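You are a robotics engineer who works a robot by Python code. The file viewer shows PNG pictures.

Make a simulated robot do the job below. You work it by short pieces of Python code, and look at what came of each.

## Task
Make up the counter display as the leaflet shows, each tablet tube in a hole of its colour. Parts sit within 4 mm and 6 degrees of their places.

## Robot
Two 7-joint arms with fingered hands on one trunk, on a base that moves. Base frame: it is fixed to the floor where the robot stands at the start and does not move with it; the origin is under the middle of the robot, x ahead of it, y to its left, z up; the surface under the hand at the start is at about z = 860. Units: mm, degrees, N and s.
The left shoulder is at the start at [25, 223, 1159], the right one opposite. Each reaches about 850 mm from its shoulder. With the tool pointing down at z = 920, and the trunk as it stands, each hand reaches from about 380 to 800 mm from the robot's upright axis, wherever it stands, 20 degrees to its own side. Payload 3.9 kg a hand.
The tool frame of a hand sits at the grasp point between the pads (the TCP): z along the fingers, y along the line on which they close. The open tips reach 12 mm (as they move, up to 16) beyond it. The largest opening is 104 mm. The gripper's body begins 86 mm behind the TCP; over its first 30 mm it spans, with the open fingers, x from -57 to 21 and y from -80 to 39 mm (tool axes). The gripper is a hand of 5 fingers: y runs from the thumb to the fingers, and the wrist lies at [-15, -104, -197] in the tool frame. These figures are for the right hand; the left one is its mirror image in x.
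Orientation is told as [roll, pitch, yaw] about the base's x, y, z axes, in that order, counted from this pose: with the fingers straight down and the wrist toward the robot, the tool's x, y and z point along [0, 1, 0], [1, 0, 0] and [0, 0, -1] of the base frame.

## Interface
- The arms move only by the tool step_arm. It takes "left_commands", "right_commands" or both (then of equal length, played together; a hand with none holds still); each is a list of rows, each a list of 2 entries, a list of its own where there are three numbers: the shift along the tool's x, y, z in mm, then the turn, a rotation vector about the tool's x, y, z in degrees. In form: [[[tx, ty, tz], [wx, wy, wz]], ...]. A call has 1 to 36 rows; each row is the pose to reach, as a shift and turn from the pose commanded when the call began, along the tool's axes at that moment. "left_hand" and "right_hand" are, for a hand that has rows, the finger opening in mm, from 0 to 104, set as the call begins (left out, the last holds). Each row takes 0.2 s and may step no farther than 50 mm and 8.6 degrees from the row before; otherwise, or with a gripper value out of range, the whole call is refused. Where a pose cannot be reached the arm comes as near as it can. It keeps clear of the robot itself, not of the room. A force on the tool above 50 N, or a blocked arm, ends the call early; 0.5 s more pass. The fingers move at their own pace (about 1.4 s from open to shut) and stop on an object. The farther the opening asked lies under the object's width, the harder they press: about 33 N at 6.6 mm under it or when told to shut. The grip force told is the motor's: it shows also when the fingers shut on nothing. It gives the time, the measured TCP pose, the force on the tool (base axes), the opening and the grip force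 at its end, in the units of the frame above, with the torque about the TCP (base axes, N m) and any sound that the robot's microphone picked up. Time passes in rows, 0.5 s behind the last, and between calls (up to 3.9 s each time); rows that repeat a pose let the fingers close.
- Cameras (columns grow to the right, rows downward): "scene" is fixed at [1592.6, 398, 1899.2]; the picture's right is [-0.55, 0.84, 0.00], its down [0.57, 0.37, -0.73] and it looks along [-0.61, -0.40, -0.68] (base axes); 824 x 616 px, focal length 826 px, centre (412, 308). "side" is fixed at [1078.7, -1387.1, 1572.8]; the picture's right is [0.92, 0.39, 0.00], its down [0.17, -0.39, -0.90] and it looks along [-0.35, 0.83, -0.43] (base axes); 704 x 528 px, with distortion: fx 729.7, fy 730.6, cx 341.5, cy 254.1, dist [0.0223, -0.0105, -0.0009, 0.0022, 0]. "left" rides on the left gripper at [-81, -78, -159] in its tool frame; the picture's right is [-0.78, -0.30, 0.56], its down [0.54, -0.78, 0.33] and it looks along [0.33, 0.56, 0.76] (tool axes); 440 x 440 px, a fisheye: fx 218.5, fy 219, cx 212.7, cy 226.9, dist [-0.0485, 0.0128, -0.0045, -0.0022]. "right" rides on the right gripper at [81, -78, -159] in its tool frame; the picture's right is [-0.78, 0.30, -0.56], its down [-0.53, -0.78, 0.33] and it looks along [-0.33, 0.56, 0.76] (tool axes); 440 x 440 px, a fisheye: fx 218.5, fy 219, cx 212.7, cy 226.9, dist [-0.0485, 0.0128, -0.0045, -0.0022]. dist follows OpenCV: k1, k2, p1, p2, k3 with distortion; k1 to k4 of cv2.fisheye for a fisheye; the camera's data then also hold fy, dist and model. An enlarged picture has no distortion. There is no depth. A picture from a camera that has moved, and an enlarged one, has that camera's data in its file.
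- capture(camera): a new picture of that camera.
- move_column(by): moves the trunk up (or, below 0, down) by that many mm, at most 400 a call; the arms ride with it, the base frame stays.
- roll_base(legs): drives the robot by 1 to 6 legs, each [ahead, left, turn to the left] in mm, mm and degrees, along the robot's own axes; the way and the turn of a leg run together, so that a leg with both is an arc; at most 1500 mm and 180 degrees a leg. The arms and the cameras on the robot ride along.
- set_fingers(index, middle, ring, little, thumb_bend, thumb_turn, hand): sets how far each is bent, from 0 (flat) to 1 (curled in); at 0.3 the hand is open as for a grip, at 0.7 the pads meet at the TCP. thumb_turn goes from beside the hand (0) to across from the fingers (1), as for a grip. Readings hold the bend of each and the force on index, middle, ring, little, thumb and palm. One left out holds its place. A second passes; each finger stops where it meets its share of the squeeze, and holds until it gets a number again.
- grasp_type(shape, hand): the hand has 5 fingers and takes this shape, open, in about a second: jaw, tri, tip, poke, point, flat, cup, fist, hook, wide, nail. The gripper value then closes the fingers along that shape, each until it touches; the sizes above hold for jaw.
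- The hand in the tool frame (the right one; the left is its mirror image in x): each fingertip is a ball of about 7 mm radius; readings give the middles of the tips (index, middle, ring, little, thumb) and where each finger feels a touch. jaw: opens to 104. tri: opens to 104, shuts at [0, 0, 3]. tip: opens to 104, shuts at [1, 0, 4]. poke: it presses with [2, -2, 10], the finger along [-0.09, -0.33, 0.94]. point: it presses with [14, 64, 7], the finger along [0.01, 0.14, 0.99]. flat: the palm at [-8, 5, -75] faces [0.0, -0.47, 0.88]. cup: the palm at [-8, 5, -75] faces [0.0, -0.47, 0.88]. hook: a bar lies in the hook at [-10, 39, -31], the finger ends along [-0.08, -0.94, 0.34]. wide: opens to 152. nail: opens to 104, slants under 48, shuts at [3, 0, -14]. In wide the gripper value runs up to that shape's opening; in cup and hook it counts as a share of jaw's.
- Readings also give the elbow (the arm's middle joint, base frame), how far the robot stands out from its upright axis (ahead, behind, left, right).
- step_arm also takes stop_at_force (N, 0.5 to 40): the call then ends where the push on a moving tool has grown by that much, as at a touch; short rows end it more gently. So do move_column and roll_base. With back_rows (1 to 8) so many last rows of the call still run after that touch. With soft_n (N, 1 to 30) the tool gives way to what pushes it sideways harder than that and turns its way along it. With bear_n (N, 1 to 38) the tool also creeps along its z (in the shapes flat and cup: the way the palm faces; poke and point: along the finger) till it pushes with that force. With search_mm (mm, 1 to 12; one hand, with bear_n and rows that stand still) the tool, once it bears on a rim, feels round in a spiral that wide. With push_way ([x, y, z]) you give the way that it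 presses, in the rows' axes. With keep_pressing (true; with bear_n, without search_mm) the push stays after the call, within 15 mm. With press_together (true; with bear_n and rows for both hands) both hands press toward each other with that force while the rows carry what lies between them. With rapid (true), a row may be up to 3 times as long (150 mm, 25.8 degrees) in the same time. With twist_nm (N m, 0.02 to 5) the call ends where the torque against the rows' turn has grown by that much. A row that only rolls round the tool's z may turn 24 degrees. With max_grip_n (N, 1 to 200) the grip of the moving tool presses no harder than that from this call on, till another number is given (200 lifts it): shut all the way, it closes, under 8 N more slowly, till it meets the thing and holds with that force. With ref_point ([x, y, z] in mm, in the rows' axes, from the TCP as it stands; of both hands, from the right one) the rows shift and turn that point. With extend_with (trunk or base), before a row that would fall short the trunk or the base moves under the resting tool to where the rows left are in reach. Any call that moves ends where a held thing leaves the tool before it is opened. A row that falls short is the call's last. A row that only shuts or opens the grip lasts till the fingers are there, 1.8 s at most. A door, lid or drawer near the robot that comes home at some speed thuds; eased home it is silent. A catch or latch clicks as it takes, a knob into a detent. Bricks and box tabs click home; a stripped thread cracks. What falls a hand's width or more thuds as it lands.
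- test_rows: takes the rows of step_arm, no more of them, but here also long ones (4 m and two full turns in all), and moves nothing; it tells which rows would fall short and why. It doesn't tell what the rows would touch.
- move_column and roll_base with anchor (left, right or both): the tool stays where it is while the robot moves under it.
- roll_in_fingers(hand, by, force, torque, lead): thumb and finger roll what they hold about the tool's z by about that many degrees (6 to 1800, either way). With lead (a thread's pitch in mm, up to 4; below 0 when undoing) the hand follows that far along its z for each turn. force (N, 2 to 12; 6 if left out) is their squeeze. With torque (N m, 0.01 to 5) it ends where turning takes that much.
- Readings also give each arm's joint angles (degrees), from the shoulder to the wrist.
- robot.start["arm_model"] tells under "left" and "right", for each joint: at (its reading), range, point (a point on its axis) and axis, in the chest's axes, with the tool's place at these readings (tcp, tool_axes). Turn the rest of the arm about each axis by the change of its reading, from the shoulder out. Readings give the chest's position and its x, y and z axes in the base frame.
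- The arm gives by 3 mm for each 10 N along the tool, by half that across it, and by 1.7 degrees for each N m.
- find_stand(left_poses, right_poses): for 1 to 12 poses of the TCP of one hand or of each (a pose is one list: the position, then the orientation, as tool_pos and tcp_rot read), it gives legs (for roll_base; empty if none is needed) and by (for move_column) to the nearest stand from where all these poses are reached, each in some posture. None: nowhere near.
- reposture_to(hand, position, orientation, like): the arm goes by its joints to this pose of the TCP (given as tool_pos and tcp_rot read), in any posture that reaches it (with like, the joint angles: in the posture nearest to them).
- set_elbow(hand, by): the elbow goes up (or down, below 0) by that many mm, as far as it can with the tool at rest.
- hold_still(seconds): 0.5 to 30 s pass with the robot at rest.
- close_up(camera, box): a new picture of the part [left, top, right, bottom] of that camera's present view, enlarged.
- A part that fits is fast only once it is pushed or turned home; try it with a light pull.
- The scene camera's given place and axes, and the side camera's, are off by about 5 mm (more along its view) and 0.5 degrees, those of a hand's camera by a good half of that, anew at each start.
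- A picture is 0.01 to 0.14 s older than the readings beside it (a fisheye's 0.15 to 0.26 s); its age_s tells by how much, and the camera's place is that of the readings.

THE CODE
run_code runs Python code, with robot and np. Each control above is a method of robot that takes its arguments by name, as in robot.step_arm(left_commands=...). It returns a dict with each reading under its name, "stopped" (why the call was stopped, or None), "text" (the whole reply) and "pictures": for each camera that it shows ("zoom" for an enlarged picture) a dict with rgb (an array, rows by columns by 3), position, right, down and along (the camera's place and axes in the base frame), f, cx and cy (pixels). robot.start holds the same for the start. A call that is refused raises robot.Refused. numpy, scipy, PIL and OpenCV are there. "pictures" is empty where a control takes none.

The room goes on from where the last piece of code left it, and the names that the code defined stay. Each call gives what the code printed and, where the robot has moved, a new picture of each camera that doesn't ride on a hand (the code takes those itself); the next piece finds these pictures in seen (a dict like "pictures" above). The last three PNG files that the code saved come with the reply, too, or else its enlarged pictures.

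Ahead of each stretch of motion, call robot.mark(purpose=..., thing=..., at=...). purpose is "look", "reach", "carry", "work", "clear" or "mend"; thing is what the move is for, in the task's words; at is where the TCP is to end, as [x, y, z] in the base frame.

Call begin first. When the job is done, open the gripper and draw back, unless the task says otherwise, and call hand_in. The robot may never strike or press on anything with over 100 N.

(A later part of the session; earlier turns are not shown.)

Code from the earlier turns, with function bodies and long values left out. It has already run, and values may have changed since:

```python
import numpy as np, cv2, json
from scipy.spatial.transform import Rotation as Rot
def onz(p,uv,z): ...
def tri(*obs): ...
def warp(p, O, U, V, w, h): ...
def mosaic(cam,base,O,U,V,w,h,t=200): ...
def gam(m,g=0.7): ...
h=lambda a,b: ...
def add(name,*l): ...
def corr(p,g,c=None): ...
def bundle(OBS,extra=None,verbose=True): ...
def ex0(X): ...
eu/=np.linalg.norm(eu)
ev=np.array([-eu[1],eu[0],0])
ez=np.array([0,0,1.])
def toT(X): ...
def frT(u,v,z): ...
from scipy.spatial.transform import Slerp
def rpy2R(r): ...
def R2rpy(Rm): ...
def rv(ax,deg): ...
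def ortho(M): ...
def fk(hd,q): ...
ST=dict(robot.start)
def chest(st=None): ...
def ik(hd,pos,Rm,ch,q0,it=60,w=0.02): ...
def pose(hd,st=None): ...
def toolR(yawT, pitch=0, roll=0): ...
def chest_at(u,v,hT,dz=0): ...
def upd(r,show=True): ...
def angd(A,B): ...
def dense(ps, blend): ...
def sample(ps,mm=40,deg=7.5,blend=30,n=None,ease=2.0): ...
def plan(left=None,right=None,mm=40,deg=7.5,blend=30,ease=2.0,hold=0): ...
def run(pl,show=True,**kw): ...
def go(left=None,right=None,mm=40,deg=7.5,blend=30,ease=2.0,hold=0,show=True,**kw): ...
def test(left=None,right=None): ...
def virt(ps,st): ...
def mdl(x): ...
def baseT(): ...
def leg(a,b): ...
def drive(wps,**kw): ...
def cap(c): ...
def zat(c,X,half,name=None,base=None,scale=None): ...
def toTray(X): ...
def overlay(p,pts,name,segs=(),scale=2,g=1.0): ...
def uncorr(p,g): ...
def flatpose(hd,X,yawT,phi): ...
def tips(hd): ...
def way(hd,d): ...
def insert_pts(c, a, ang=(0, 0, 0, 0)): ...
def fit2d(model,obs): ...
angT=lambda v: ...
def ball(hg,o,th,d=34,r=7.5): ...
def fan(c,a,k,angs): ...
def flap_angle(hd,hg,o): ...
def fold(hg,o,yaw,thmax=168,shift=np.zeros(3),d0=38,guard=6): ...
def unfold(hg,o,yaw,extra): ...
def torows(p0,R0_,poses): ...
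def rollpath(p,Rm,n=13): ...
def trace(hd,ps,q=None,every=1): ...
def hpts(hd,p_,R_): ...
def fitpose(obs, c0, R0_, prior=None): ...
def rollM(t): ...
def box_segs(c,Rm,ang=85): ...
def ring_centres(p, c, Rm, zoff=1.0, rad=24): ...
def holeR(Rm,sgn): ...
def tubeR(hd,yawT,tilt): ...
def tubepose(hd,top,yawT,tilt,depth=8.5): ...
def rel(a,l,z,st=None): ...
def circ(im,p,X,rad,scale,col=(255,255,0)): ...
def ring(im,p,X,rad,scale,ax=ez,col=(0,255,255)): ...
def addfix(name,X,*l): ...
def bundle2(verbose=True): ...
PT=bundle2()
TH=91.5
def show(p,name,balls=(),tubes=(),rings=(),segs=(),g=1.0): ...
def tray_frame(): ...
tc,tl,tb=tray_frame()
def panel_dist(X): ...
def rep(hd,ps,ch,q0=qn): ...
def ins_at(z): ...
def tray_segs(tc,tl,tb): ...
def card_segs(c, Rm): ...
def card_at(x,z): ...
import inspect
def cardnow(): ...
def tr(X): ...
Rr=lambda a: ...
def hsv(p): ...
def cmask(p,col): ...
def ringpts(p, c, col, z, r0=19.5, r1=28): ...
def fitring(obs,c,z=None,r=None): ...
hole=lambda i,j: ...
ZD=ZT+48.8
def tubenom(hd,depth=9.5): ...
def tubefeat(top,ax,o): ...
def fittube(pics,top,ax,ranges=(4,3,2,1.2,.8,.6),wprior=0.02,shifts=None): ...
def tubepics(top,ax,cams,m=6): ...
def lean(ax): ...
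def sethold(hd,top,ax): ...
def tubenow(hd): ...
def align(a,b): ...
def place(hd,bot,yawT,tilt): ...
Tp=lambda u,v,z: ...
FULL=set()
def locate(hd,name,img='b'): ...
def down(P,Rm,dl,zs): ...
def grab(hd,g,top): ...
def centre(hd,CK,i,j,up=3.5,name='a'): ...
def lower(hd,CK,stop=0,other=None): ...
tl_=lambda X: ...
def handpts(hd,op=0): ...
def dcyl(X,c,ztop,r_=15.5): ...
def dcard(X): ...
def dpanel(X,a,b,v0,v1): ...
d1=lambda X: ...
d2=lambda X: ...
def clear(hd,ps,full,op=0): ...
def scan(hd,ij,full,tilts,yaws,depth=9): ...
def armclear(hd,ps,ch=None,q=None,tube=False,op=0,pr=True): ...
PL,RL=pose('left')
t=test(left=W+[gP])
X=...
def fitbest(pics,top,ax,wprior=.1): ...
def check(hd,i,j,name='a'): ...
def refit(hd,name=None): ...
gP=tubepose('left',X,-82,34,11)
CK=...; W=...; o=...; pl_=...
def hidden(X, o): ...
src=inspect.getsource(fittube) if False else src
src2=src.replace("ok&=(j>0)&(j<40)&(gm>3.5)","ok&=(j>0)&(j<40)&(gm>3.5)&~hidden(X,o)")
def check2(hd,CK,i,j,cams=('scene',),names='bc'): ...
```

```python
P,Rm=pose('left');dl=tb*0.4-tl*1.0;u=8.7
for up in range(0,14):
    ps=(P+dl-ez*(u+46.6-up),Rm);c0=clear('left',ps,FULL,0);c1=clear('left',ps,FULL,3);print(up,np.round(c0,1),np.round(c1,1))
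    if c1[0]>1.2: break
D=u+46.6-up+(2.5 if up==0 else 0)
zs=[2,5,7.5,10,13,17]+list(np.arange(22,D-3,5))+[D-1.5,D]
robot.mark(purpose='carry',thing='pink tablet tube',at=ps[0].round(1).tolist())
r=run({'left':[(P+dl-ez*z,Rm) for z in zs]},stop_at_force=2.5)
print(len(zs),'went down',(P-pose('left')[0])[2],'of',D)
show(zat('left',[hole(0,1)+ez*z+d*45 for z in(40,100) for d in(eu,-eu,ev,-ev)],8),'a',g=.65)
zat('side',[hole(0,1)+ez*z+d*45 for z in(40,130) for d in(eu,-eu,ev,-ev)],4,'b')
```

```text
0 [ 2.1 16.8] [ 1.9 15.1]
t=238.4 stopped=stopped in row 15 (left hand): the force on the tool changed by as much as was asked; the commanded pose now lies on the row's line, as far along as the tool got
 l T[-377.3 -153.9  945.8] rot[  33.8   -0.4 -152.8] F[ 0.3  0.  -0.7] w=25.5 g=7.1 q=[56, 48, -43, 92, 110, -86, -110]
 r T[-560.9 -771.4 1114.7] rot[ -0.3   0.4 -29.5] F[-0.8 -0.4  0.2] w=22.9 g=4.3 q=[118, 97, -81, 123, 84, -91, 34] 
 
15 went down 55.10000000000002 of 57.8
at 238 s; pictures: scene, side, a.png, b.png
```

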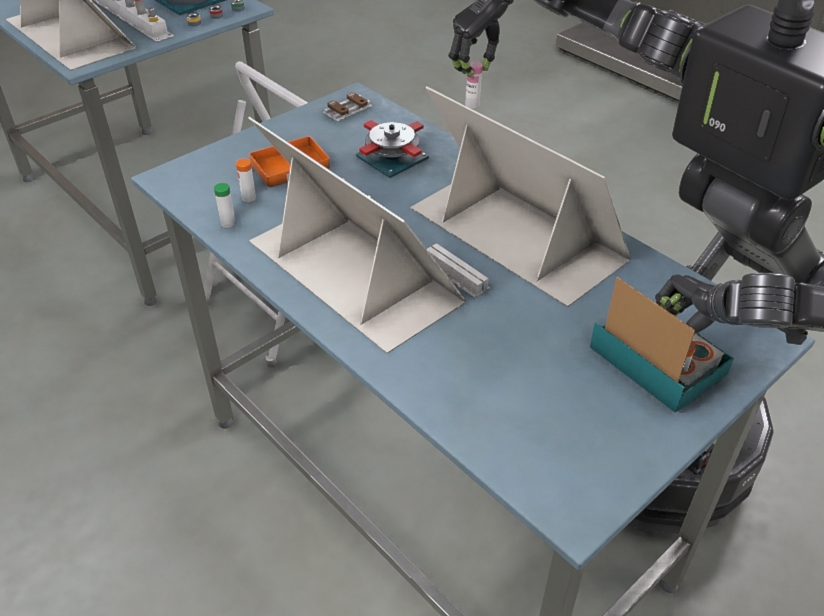

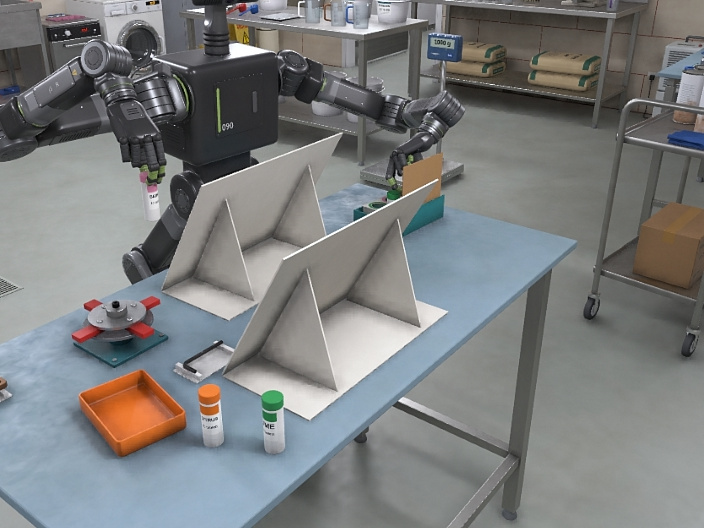

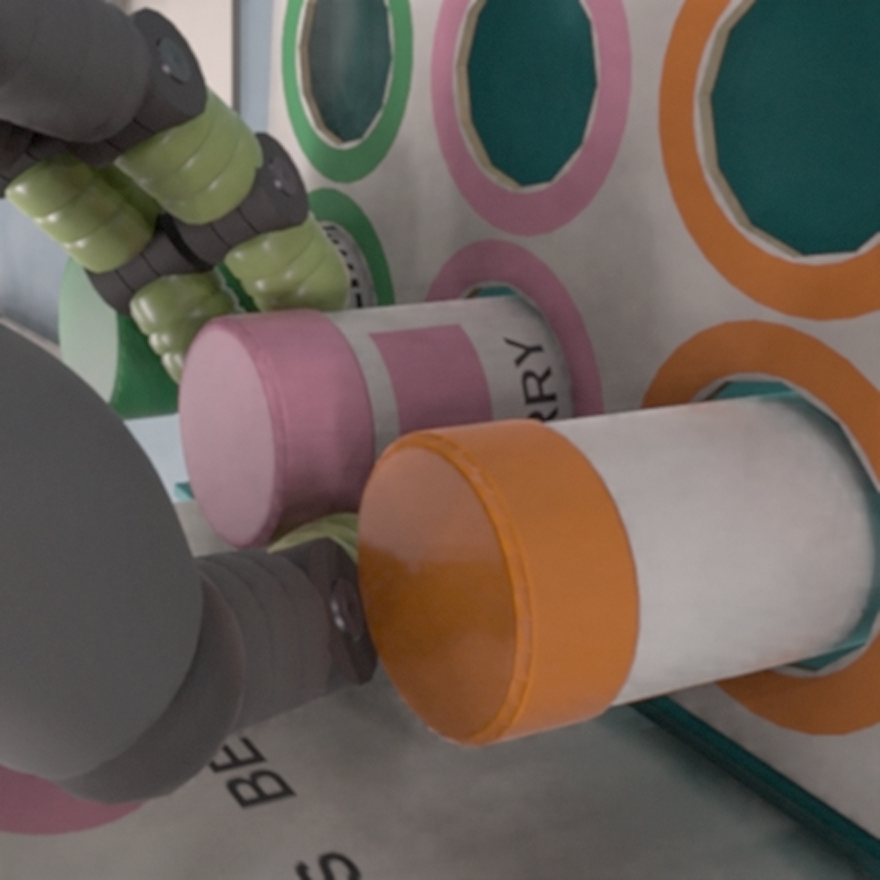

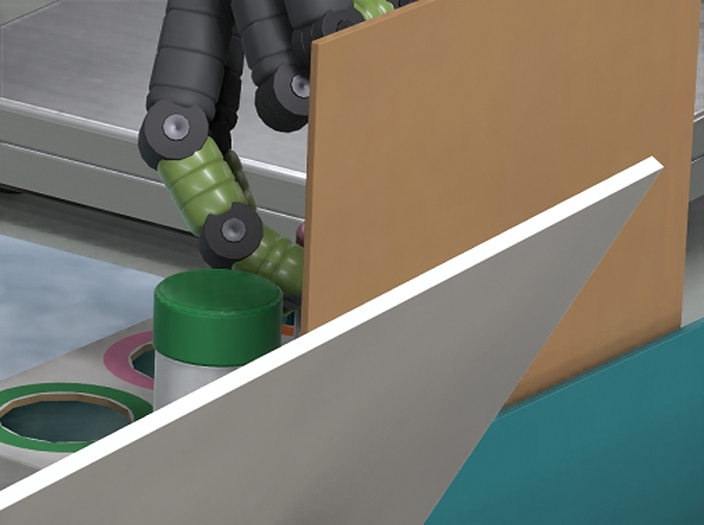

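```python
FULL.add((0,1))
print(ST['right_finger forces'],ST['right_fingertips'],ST['right_bend'],ST['right_touch'])
refit('right','a')
top,ax=tubenow('right');ps=tubepics(top,ax,('scene','side'),14);show(ps[0],'b',g=.7);show(ps[1],'c',g=.7)
PR,RR=pose('right')
for y in(-40,45,50,55,60,70):
    R1=place('right',hole(0,-1)+ez*56,y,0);R2=(R1[0]-ez*54,R1[1]);sl=Slerp([0,1],Rot.from_matrix([RR,R1[1]]))
    W=[(Tp(-555,-420,1125),sl(.35).as_matrix()),(Tp(-480,-220,1090),sl(.8).as_matrix()),(R1[0]+ez*35-tb*5,R1[1]),R1,R2]
    t=robot.test_rows(right_commands=torows(PR,RR,W))['text'];print(y,t.split('\n')[0][:160],np.round(clear('right',R2,FULL,3),1))
    o=armclear('right',plan(right=W,mm=25)['right'],tube=True)
```

```text
[1.8, 2.5, 0.1, 0.1, 3.9, 0.0] [[9.4, 16.6, 4.4], [-9.4, 19.1, 4.0], [-24.3, -4.6, -64.0], [-37.5, -6.2, -69.5], [2.6, -21.4, 3.0]] [0.62, 0.61, 1.0, 1.0, 0.61, 1.0] [[6.6, 13.0, 4.1], [-6.7, 13.2, 4.3], None, None, [1.3, -15.3, 3.2]]
refit [64] 0.05
held right [-2.8 -0.7 -3.3] [-0. -0. -1.] lean [-0.5 -0.1]
-40 right hand would fall short: row 3, 4, 5 (row 3: the arm would meet the robot's body; short by 21.0 mm and 1.0 degrees; no clear posture reaches the last pose f [-4.7 41.1]
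  min card/stand1/stand2 [ 42.  27. 352.] at [30 17 31] of 32 ik err [27.  3.] q [  97.  -22.  -97.   64.   67. -104.  121.]
45 every row is in reach [ 7.  21.1]
  min card/stand1/stand2 [ 21.  27. 367.] at [30 17 31] of 32 ik err [0. 0.] q [ 96.  -0. -96.  90.  67. -58.  49.]
50 every row is in reach [ 8.4 21.5]
  min card/stand1/stand2 [ 22.  27. 363.] at [31 17 31] of 32 ik err [0. 0.] q [ 95.   0. -95.  89.  69. -56.  42.]
55 every row is in reach [ 8.5 22.5]
  min card/stand1/stand2 [ 22.  22. 357.] at [29 31 31] of 32 ik err [0. 0.] q [ 94.   1. -94.  88.  72. -55.  34.]
60 every row is in reach [ 9.2 23.8]
  min card/stand1/stand2 [ 24.  17. 352.] at [31 31 31] of 32 ik err [0. 0.] q [ 93.   2. -93.  87.  75. -54.  26.]
70 every row is in reach [12.3 27.9]
  min card/stand1/stand2 [ 28.   6. 341.] at [31 31 31] of 32 ik err [0. 0.] q [ 91.   2. -90.  84.  83. -54.   9.]
at 238 s; pictures: scene, side, a.png, b.png, c.png
```

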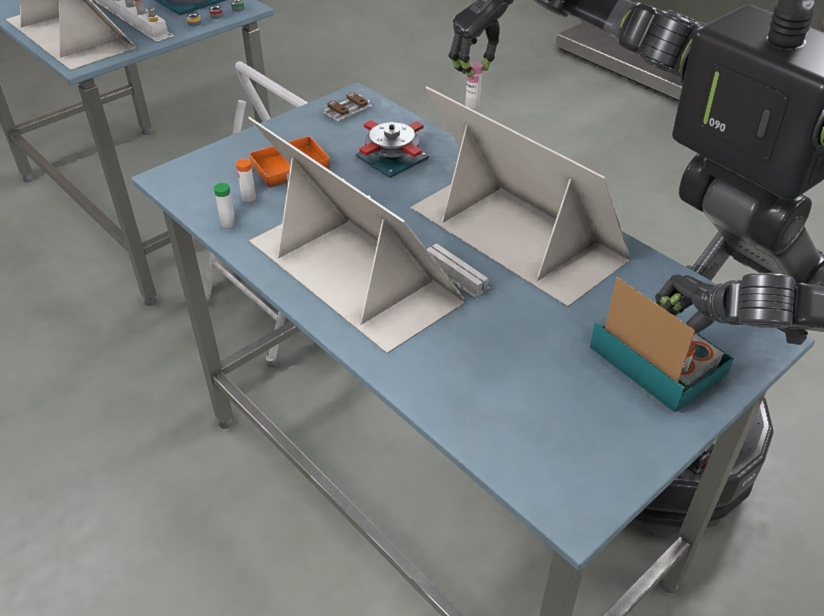

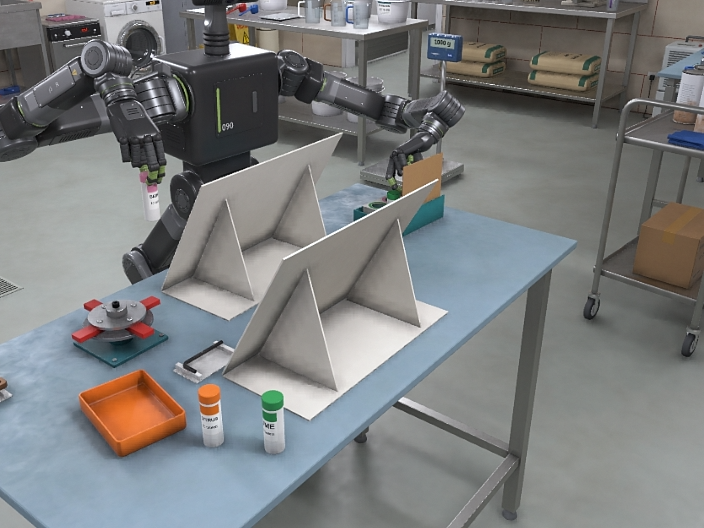

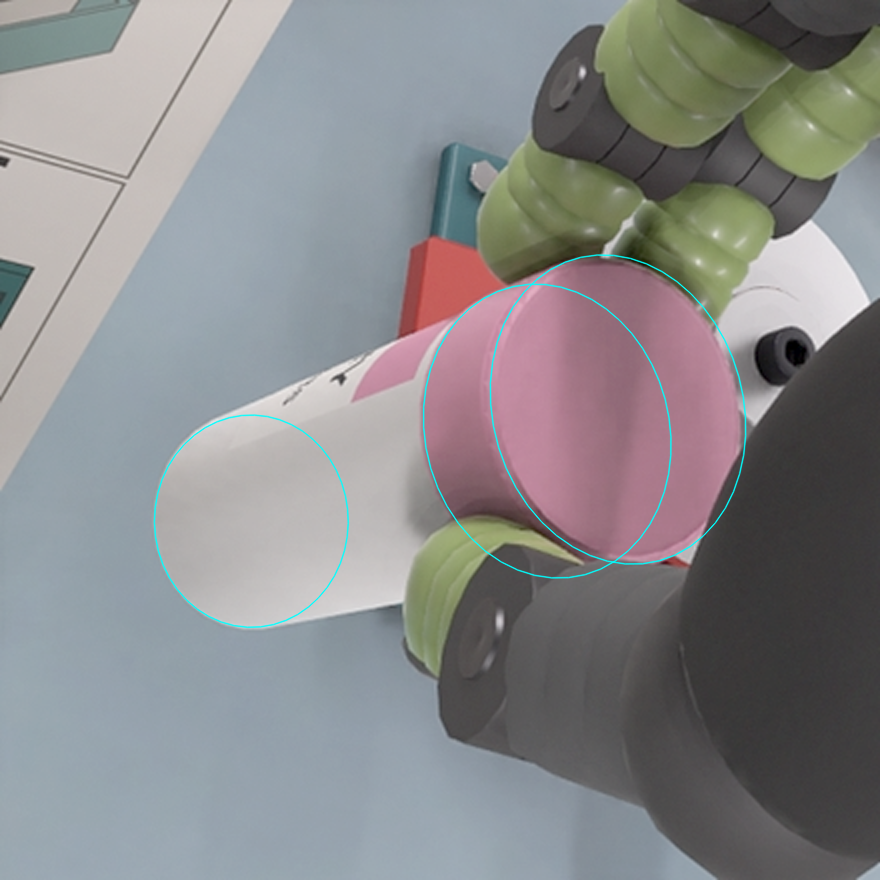

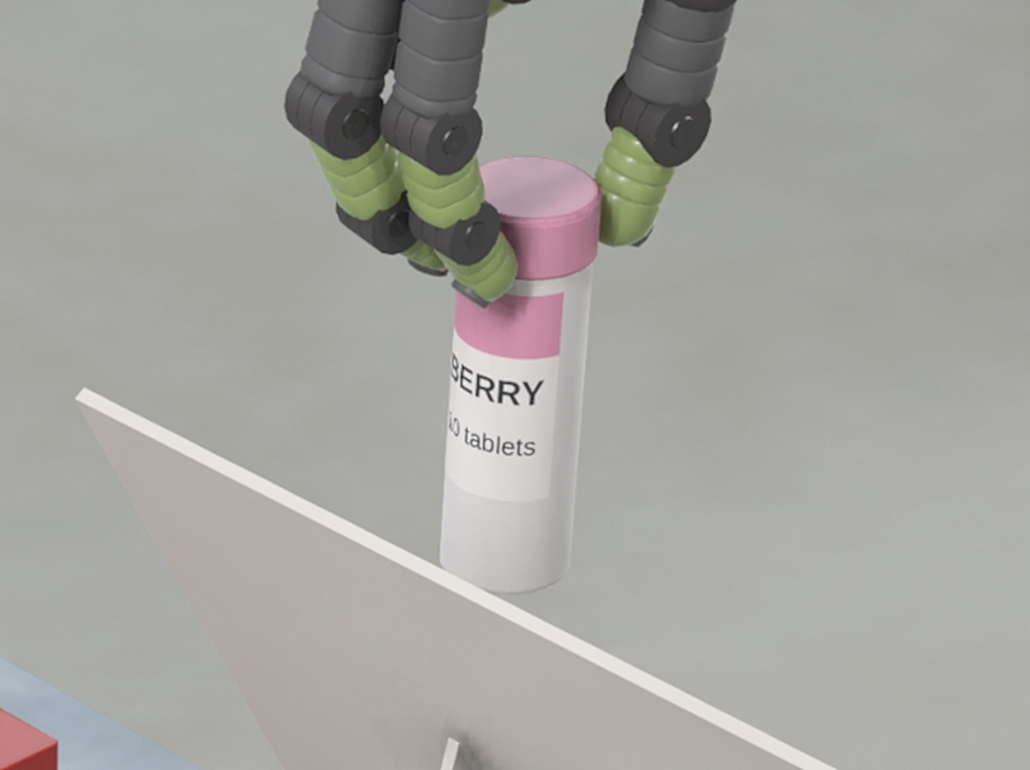

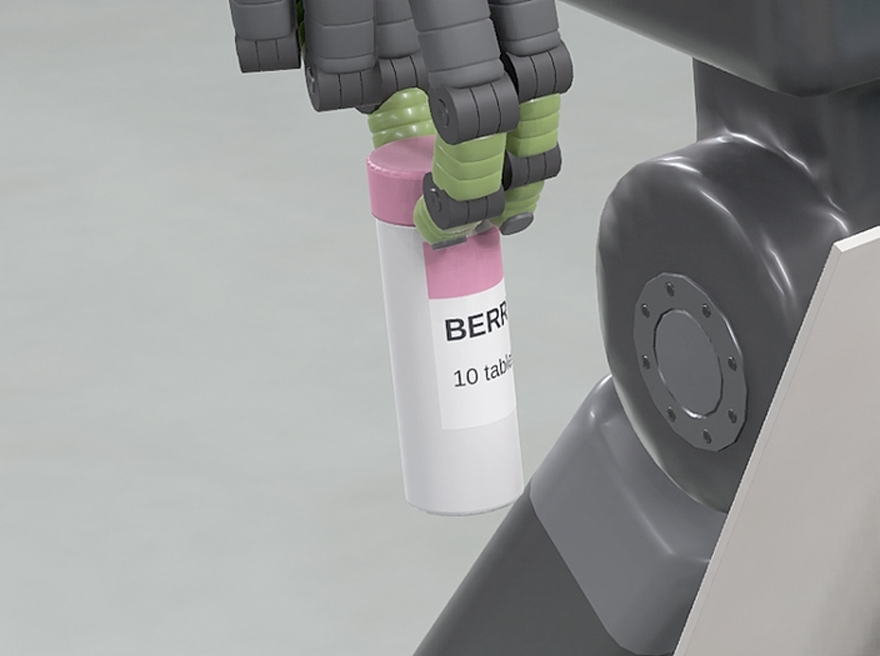

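```python
PL,RL=pose('left');PR,RR=pose('right')
LH=(Tp(-530,70,1125),tubeR('left',-55,20));sl=Slerp([0,1],Rot.from_matrix([RL,LH[1]]))
WL=[(PL+ez*50-tb*3,RL),(Tp(-440,-70,1060),sl(.3).as_matrix()),LH]
R1=place('right',hole(0,-1)+ez*56,45,0);sr=Slerp([0,1],Rot.from_matrix([RR,R1[1]]))
WR=[(Tp(-568,-410,1130),sr(.35).as_matrix()),(Tp(-500,-225,1100),sr(.8).as_matrix()),(R1[0]+ez*40-tb*10,R1[1]),R1]
pr=plan(right=WR,mm=38,blend=45,ease=2.5)['right'];pl_=[(PL,RL)]*3+plan(left=WL,mm=36,blend=25)['left']
n=max(len(pr)+3,len(pl_));pr=[(PR,RR)]*(n-len(pr))+pr;pl_=pl_+[pl_[-1]]*(n-len(pl_));print(n)
o1=armclear('left',pl_,op=4);o2=armclear('right',pr,tube=True)
print([round(clear('left',w,FULL-{(0,1)},4)[0]) for w in pl_[:8]])
Pa,Ra,_=handpts('left');Pb,Rb,_=handpts('right')
dd=[(np.linalg.norm((a[0]+Pa@a[1].T)[:,None]-(b[0]+Pb@b[1].T)[None],axis=2)-Ra[:,None]-Rb[None]).min() for a,b in zip(pl_,pr)];print('hands apart',round(min(dd)))
t=robot.test_rows(left_commands=torows(PL,RL,pl_),right_commands=torows(PR,RR,pr))['text'];print(t[:300])
if 'would fall short' not in t and min(dd)>50 and o2[:,:3].min()>15 and o1[:,:3].min()>12:
    robot.mark(purpose='carry',thing='pink tablet tube',at=R1[0].round(1).tolist())
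    r=run({'left':pl_,'right':pr},left_hand=34)
    CK=check('right',0,-1)
    CK2=check2('right',CK,0,-1,('scene','side'))
```

```text
24
  min card/stand1/stand2 [ 16. 169. 354.] at [0 4 0] of 24 ik err [0. 0.] q [ 53. 123. -33. 126. 128. -54. -45.]
  min card/stand1/stand2 [ 27.  44. 376.] at [23 15  0] of 24 ik err [0. 0.] q [101.  -0. -92.  89.  73. -62.  46.]
[1, 1, 1, 13, 34, 53, 76, 99]
hands apart 130
every row is in reach
left fingertips at the last pose, as now bent (base frame): [[474.0, 453.0, 1118.0], [490.0, 460.0, 1123.0], [474.0, 477.0, 1194.0], [483.0, 483.0, 1202.0], [468.0, 494.0, 1121.0]]
right fingertips at the last pose, as now bent (base frame): [[531.0, 252.0, 999.0], [542.0, 237.
t=245.0 stopped=None
 l T[-530.3   69.9 1123.1] rot[ 19.8  -0.3 -69.7] F[ 0.5 -0.4  0.1] w=33.1 g=0.2 q=[54, 123, -33, 127, 128, -54, -44]
 r T[-426.8 -147.1 1002.4] rot[-0.7  0.8 30.4] F[-0.1 -0.6 -0.7] w=24.4 g=6.7 q=[102, 0, -92, 90, 72, -62, 47] 
 
  hole 1 -1 72 [-1. -1.] 0.06
  hole 0 -1 52 [-1.1 -0.7] 0.06
  hole -1 -1 72 [-1.4 -0.5] 0.07
tube fit [69] 0.05 moved in hand [ 1.5 -2.1  1.4] lean [0.2 1.3] | bottom - hole (back,left,up) [1.  0.2 6.9]
joint fit [121] 0.14 lean [-0.1  1. ] bottom - hole [0.5 0.2 8.1]
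at 245 s; pictures: scene, side, a.png, b.png, c.png
```

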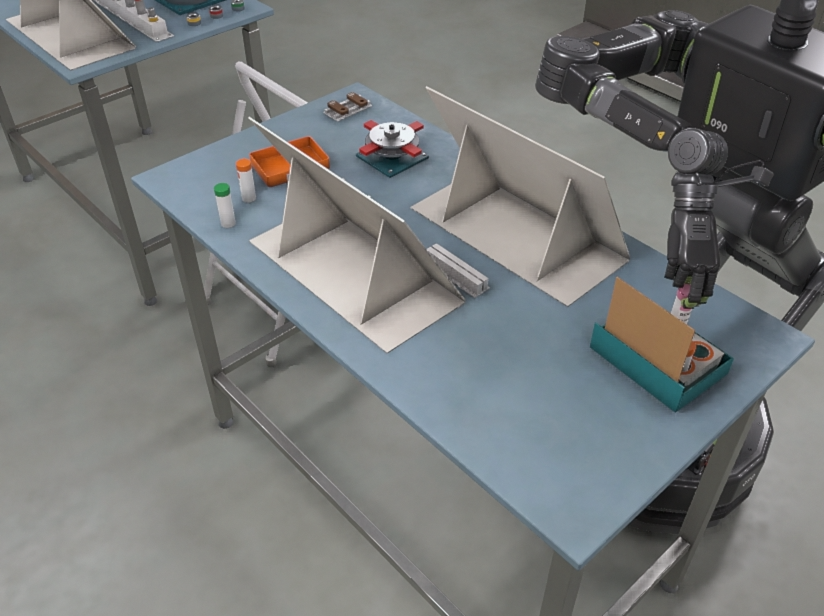

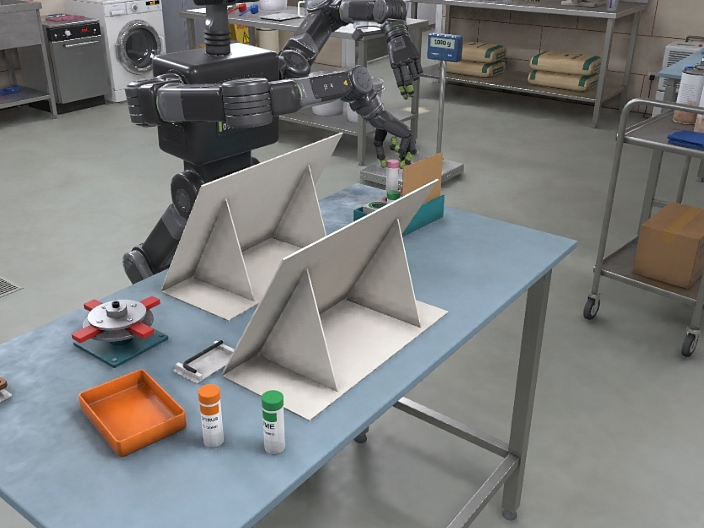

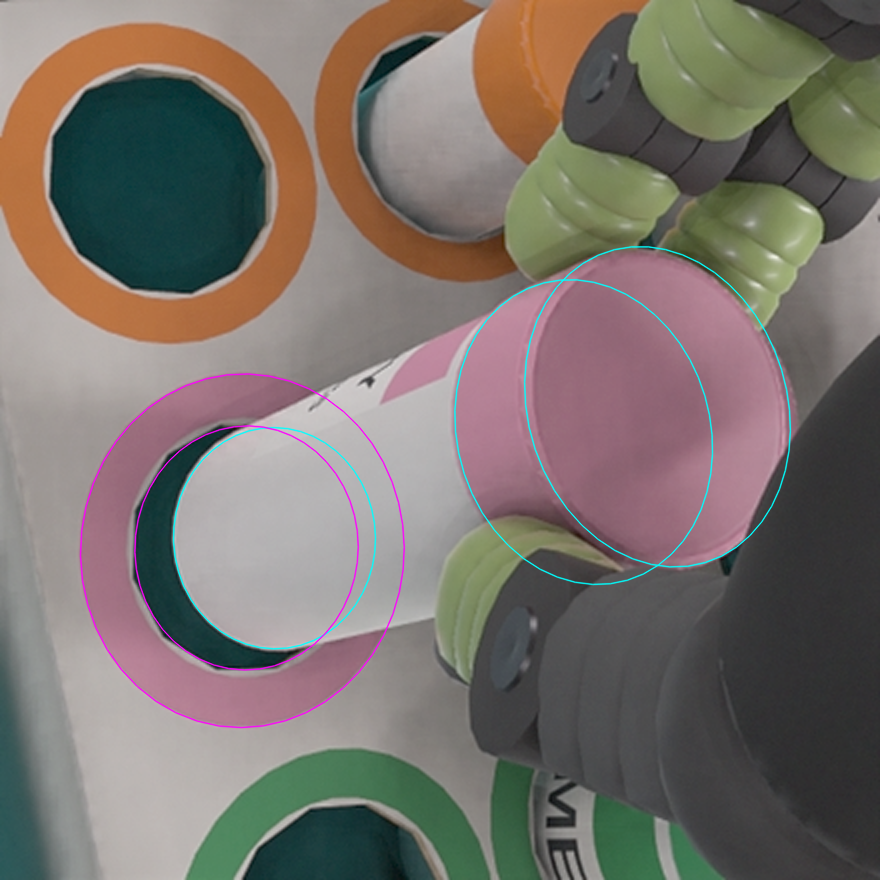

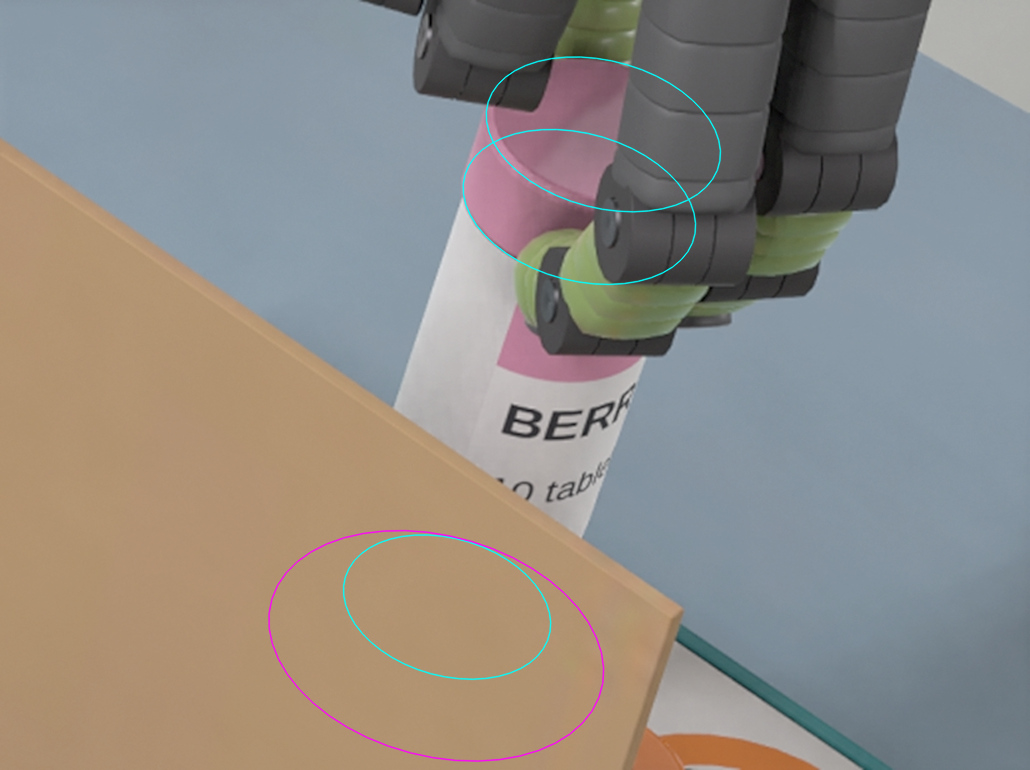

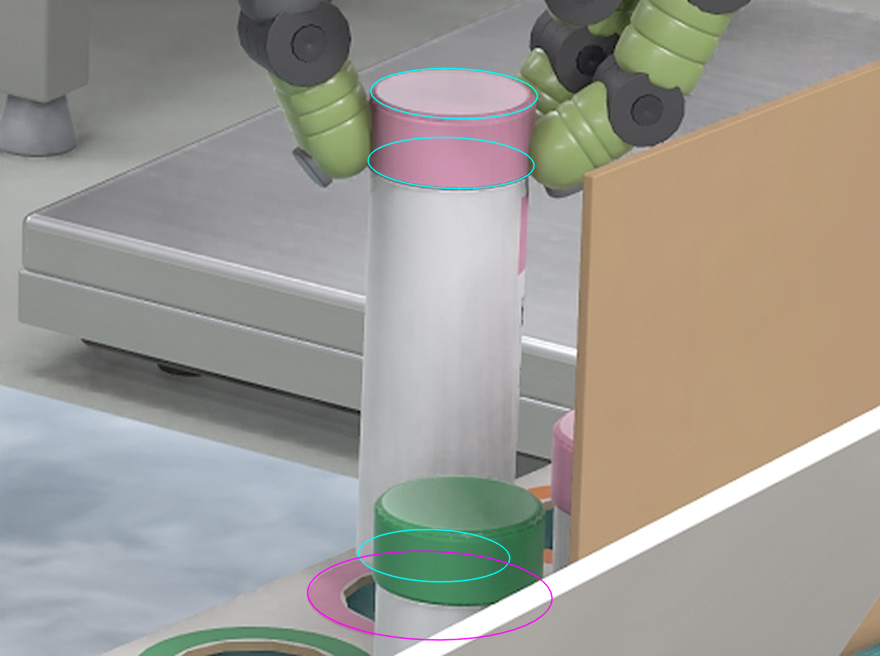

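```python
def lower2(hd,dl,u,op=3.5,margin=1.0):
    P,Rm=pose(hd)
    for up in range(0,18):
        ps=(P+dl-ez*(u+46.6-up),Rm);c1=clear(hd,ps,FULL,op)
        if c1[0]>margin: break
    print('stop above seat',up,'clear',np.round(c1,1));o=armclear(hd,[ps]*2)
    if o[:,:3].min()<10: print('too near');return
    D=u+46.6-up+(2.5 if up==0 else 0)
    zs=[z for z in(u-6,u-3.5) if z>0]+[u-1,u+1.5,u+4.5]+list(np.arange(u+9,D-3,5))+[D-1.5,D]
    robot.mark(purpose='carry',thing=THING,at=ps[0].round(1).tolist())
    r=run({hd:[(P+dl-ez*z,Rm) for z in zs]},stop_at_force=2.5)
    print(len(zs),'rows; went down',round((P-pose(hd)[0])[2],1),'of',round(D,1));return r
THING='pink tablet tube'
r=lower2('right',-tb*0.7-tl*0.2,7.6)
show(zat('right',[hole(0,-1)+ez*z+d*55 for z in(40,100) for d in(eu,-eu,ev,-ev)],8),'a',g=.65)
zat('side',[hole(0,-1)+ez*z+d*55 for z in(40,130) for d in(eu,-eu,ev,-ev)],4,'b')
```

```text
stop above seat 0 clear [ 8.3 24. ]
  min card/stand1/stand2 [ 24.  35. 369.] at [0 1 1] of 2 ik err [0. 0.] q [ 97.   0. -97.  91.  66. -58.  50.]
t=248.8 stopped=stopped in row 15 (right hand): the force on the tool changed by as much as was asked; the commanded pose now lies on the row's line, as far along as the tool got
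 l T[-530.4   70.  1123.1] rot[ 19.8  -0.3 -69.7] F[-0.7 -0.4 -0.1] w=33.1 g=0.1 q=[54, 123, -33, 127, 128, -54, -44]
 r T[-426.4 -148.1  949.4] rot[-0.7  0.9 30.4] F[-0.6  0.4  1. ] w=24.4 g=7.1 q=[96, 0, -96, 90, 66, -59, 50] 
 
15 rows; went down 53.0 of 56.7
at 249 s; pictures: scene, side, a.png, b.png
```

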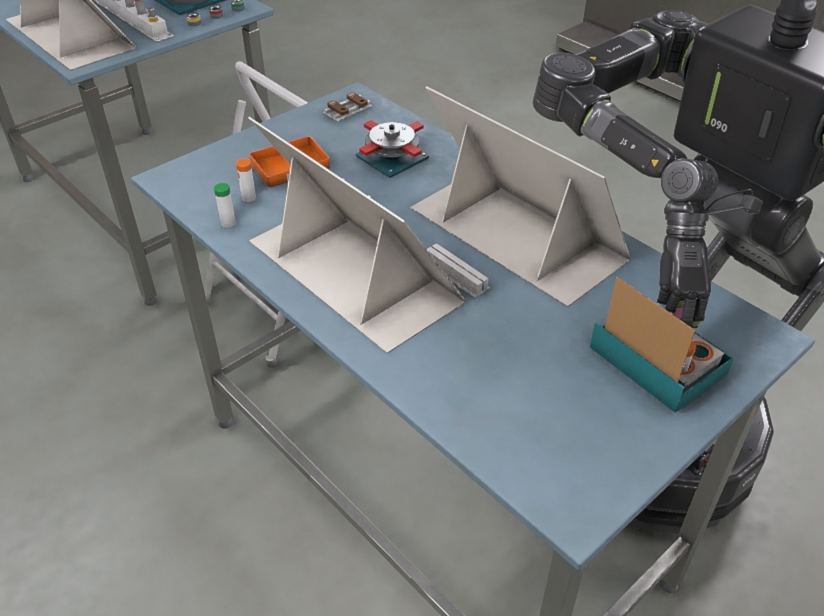

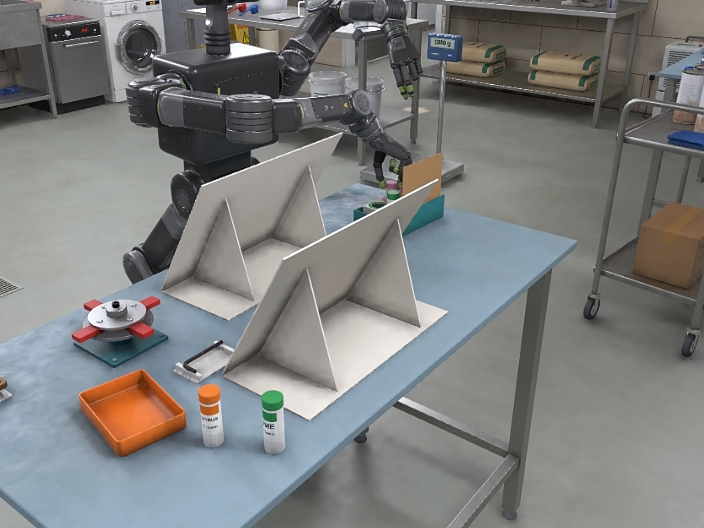

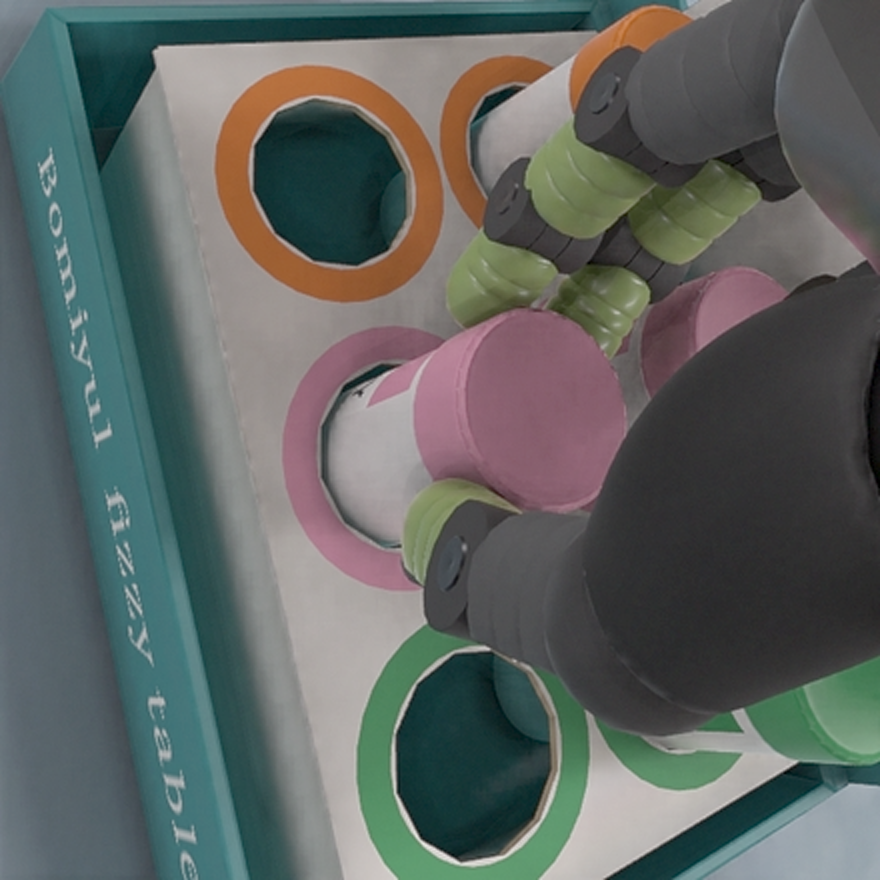

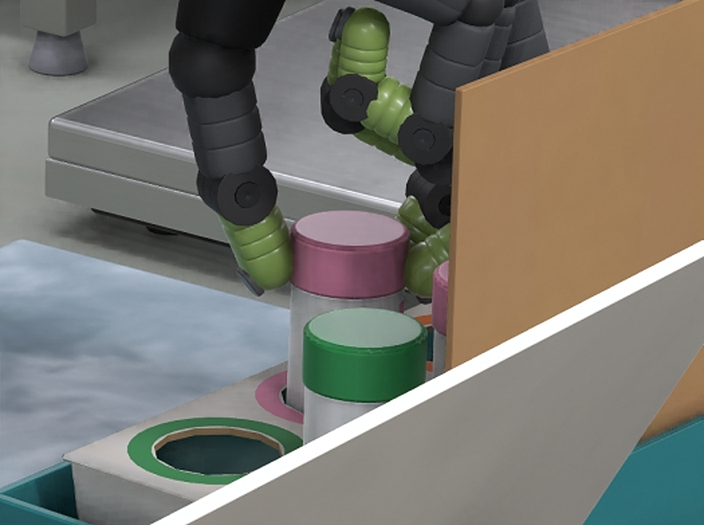

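```python
FULL.add((0,-1))
# refine the two tubes with the fixed cameras
for nm,n in(('O2','a'),('G2','b')):
    top=PT[nm].copy();ps=tubepics(top,ez,('side','scene'),4);t,a,n_,e_=fitbest(ps,top,ez,.02);print(nm,toT(t),lean(a),n_,e_);show(ps[0],n,tubes=[(t,a)],g=.8)
print(ST['stands out'],ST['trunk travel left (down, up)'],baseT())
```

```text
O2 [ -145.9 -1022.2   952.2] [-0.1 -0. ] [145] 0.08
G2 [ -64.7 -977.6  952.2] [-0.1  0. ] [146] 0.05
[488.0, 381.0, 582.0, 275.0] [-277.0, 114.0] [-865.5 -300.2   -4.4]
at 249 s; pictures: a.png, b.png
```

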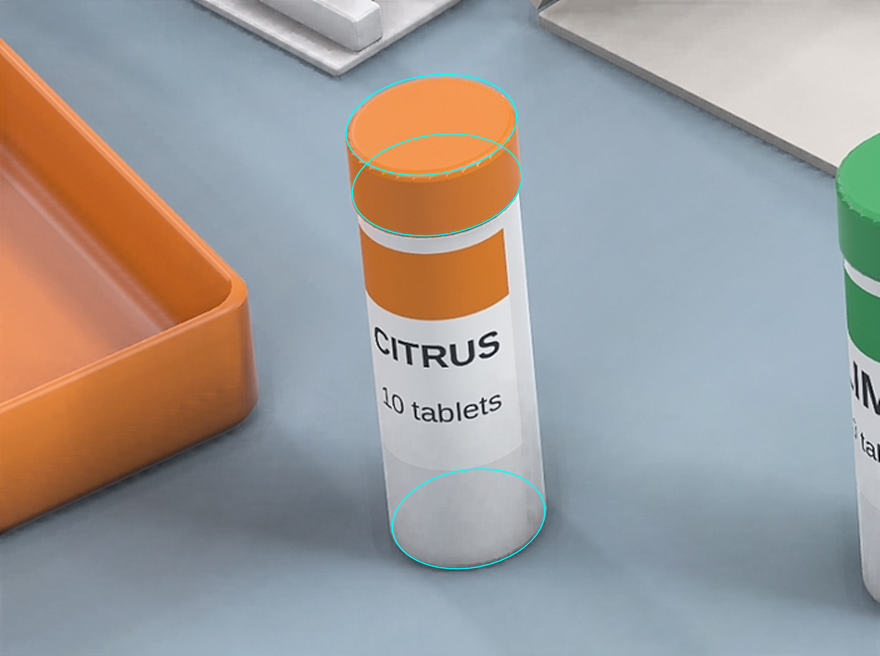

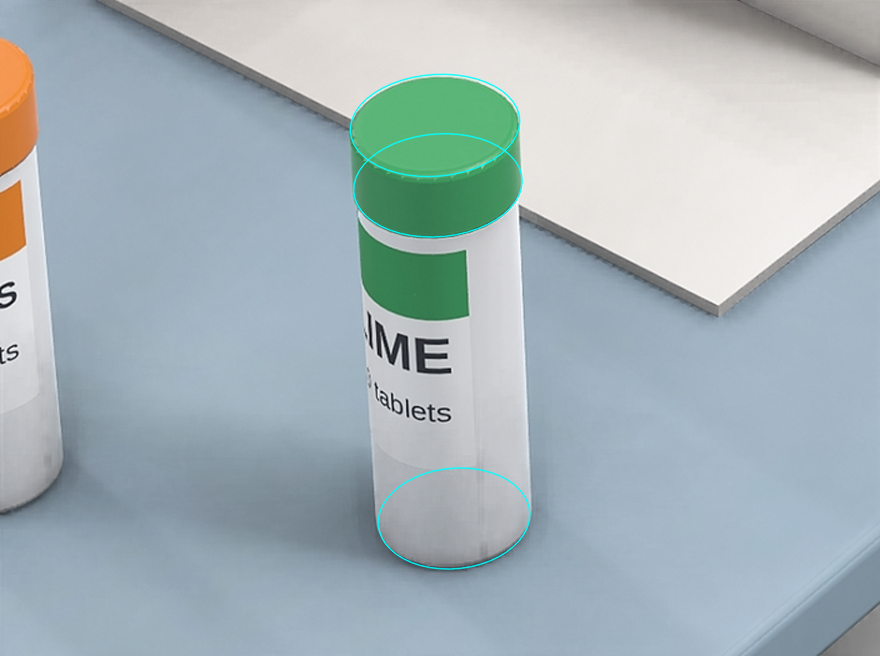

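```python
def evalp(hd,ps,st,q0):
    ch=chest_at(*st);q,e,a,pts=ik(hd,ps[0],ps[1],ch,q0,it=40)
    Pp,Rr,Id=handpts(hd,17);X=np.vstack([ps[0]+Pp@ps[1].T,np.linspace(pts[3],pts[5],9),np.linspace(pts[1],pts[3],6)]);r_=np.r_[Rr,[50]*9,[60]*6]
    return q,e+a,(d1(X)-r_).min(),(d2(X)-r_).min()
qL=np.array([75,15,-60,50,70,-50,-30.]);qR=np.array([85,15,-80,50,70,-50,20.])
for st in[(-850,-960,0),(-850,-1000,0),(-855,-1000,12),(-850,-960,12),(-850,-900,10),(-850,-960,22),(-860,-1030,20)]:
    print(st,'leg',round(np.hypot(st[0]+580,st[1]+1202)))
    for hd,nm,q0,opts in(('right','G2',qR,[(0,0),(0,15),(0,30),(8,30),(15,40),(15,60),(25,60)]),('left','O2',qL,[(0,0),(0,-20),(15,-20),(15,-40),(25,-40),(25,-60)])):
        s=''
        for ti,y in opts:
            q,e,c1,c2=evalp(hd,tubepose(hd,PT[nm],y,ti,10),st,q0)
            s+=' | t%d y%d '%(ti,y)+('X%d'%e if e>1 else 'el%d c%d/%d'%(q[3],c1,c2))
        print('   ',hd[0],s)
```

```text
(-850, -960, 0) leg 363
    r  | t0 y0 X62 | t0 y15 X66 | t0 y30 X76 | t8 y30 X67 | t15 y40 X61 | t15 y60 X70 | t25 y60 X44
    l  | t0 y0 X3 | t0 y-20 el9 c62/70 | t15 y-20 X42 | t15 y-40 el22 c35/90 | t25 y-40 el31 c26/90 | t25 y-60 el36 c1/78
(-850, -1000, 0) leg 337
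    r  | t0 y0 X75 | t0 y15 X78 | t0 y30 X88 | t8 y30 X80 | t15 y40 X75 | t15 y60 X82 | t25 y60 X58
    l  | t0 y0 el30 c39/64 | t0 y-20 el31 c21/70 | t15 y-20 el30 c45/96 | t15 y-40 el36 c15/90 | t25 y-40 el43 c11/90 | t25 y-60 el45 c-5/78
(-855, -1000, 12) leg 341
    r  | t0 y0 X28 | t0 y15 X28 | t0 y30 X36 | t8 y30 X28 | t15 y40 X22 | t15 y60 X29 | t25 y60 el7 c268/26
    l  | t0 y0 X97 | t0 y-20 X97 | t15 y-20 X102 | t15 y-40 X109 | t25 y-40 X138 | t25 y-60 X88
(-850, -960, 12) leg 363
    r  | t0 y0 X7 | t0 y15 X5 | t0 y30 X19 | t8 y30 X5 | t15 y40 el14 c257/38 | t15 y60 X15 | t25 y60 el31 c268/26
    l  | t0 y0 X95 | t0 y-20 X147 | t15 y-20 X139 | t15 y-40 X161 | t25 y-40 X76 | t25 y-60 X140
(-850, -900, 10) leg 405
    r  | t0 y0 el16 c237/26 | t0 y15 el7 c239/45 | t0 y30 X17 | t8 y30 el7 c238/50 | t15 y40 el22 c257/38 | t15 y60 X14 | t25 y60 el34 c268/26
    l  | t0 y0 X150 | t0 y-20 X187 | t15 y-20 X198 | t15 y-40 X212 | t25 y-40 X136 | t25 y-60 X193
(-850, -960, 22) leg 363
    r  | t0 y0 el45 c283/26 | t0 y15 el44 c279/45 | t0 y30 el39 c283/65 | t8 y30 el44 c265/50 | t15 y40 el48 c257/38 | t15 y60 el41 c284/38 | t25 y60 el54 c268/26
    l  | t0 y0 X219 | t0 y-20 X255 | t15 y-20 X230 | t15 y-40 X278 | t25 y-40 X244 | t25 y-60 X250
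(-860, -1030, 20) leg 329
    r  | t0 y0 X16 | t0 y15 X3 | t0 y30 X14 | t8 y30 X3 | t15 y40 el16 c257/38 | t15 y60 X6 | t25 y60 el33 c268/26
    l  | t0 y0 X166 | t0 y-20 X171 | t15 y-20 X202 | t15 y-40 X182 | t25 y-40 X213 | t25 y-60 X159
at 249 s; pictures: none, as the robot has not moved
```

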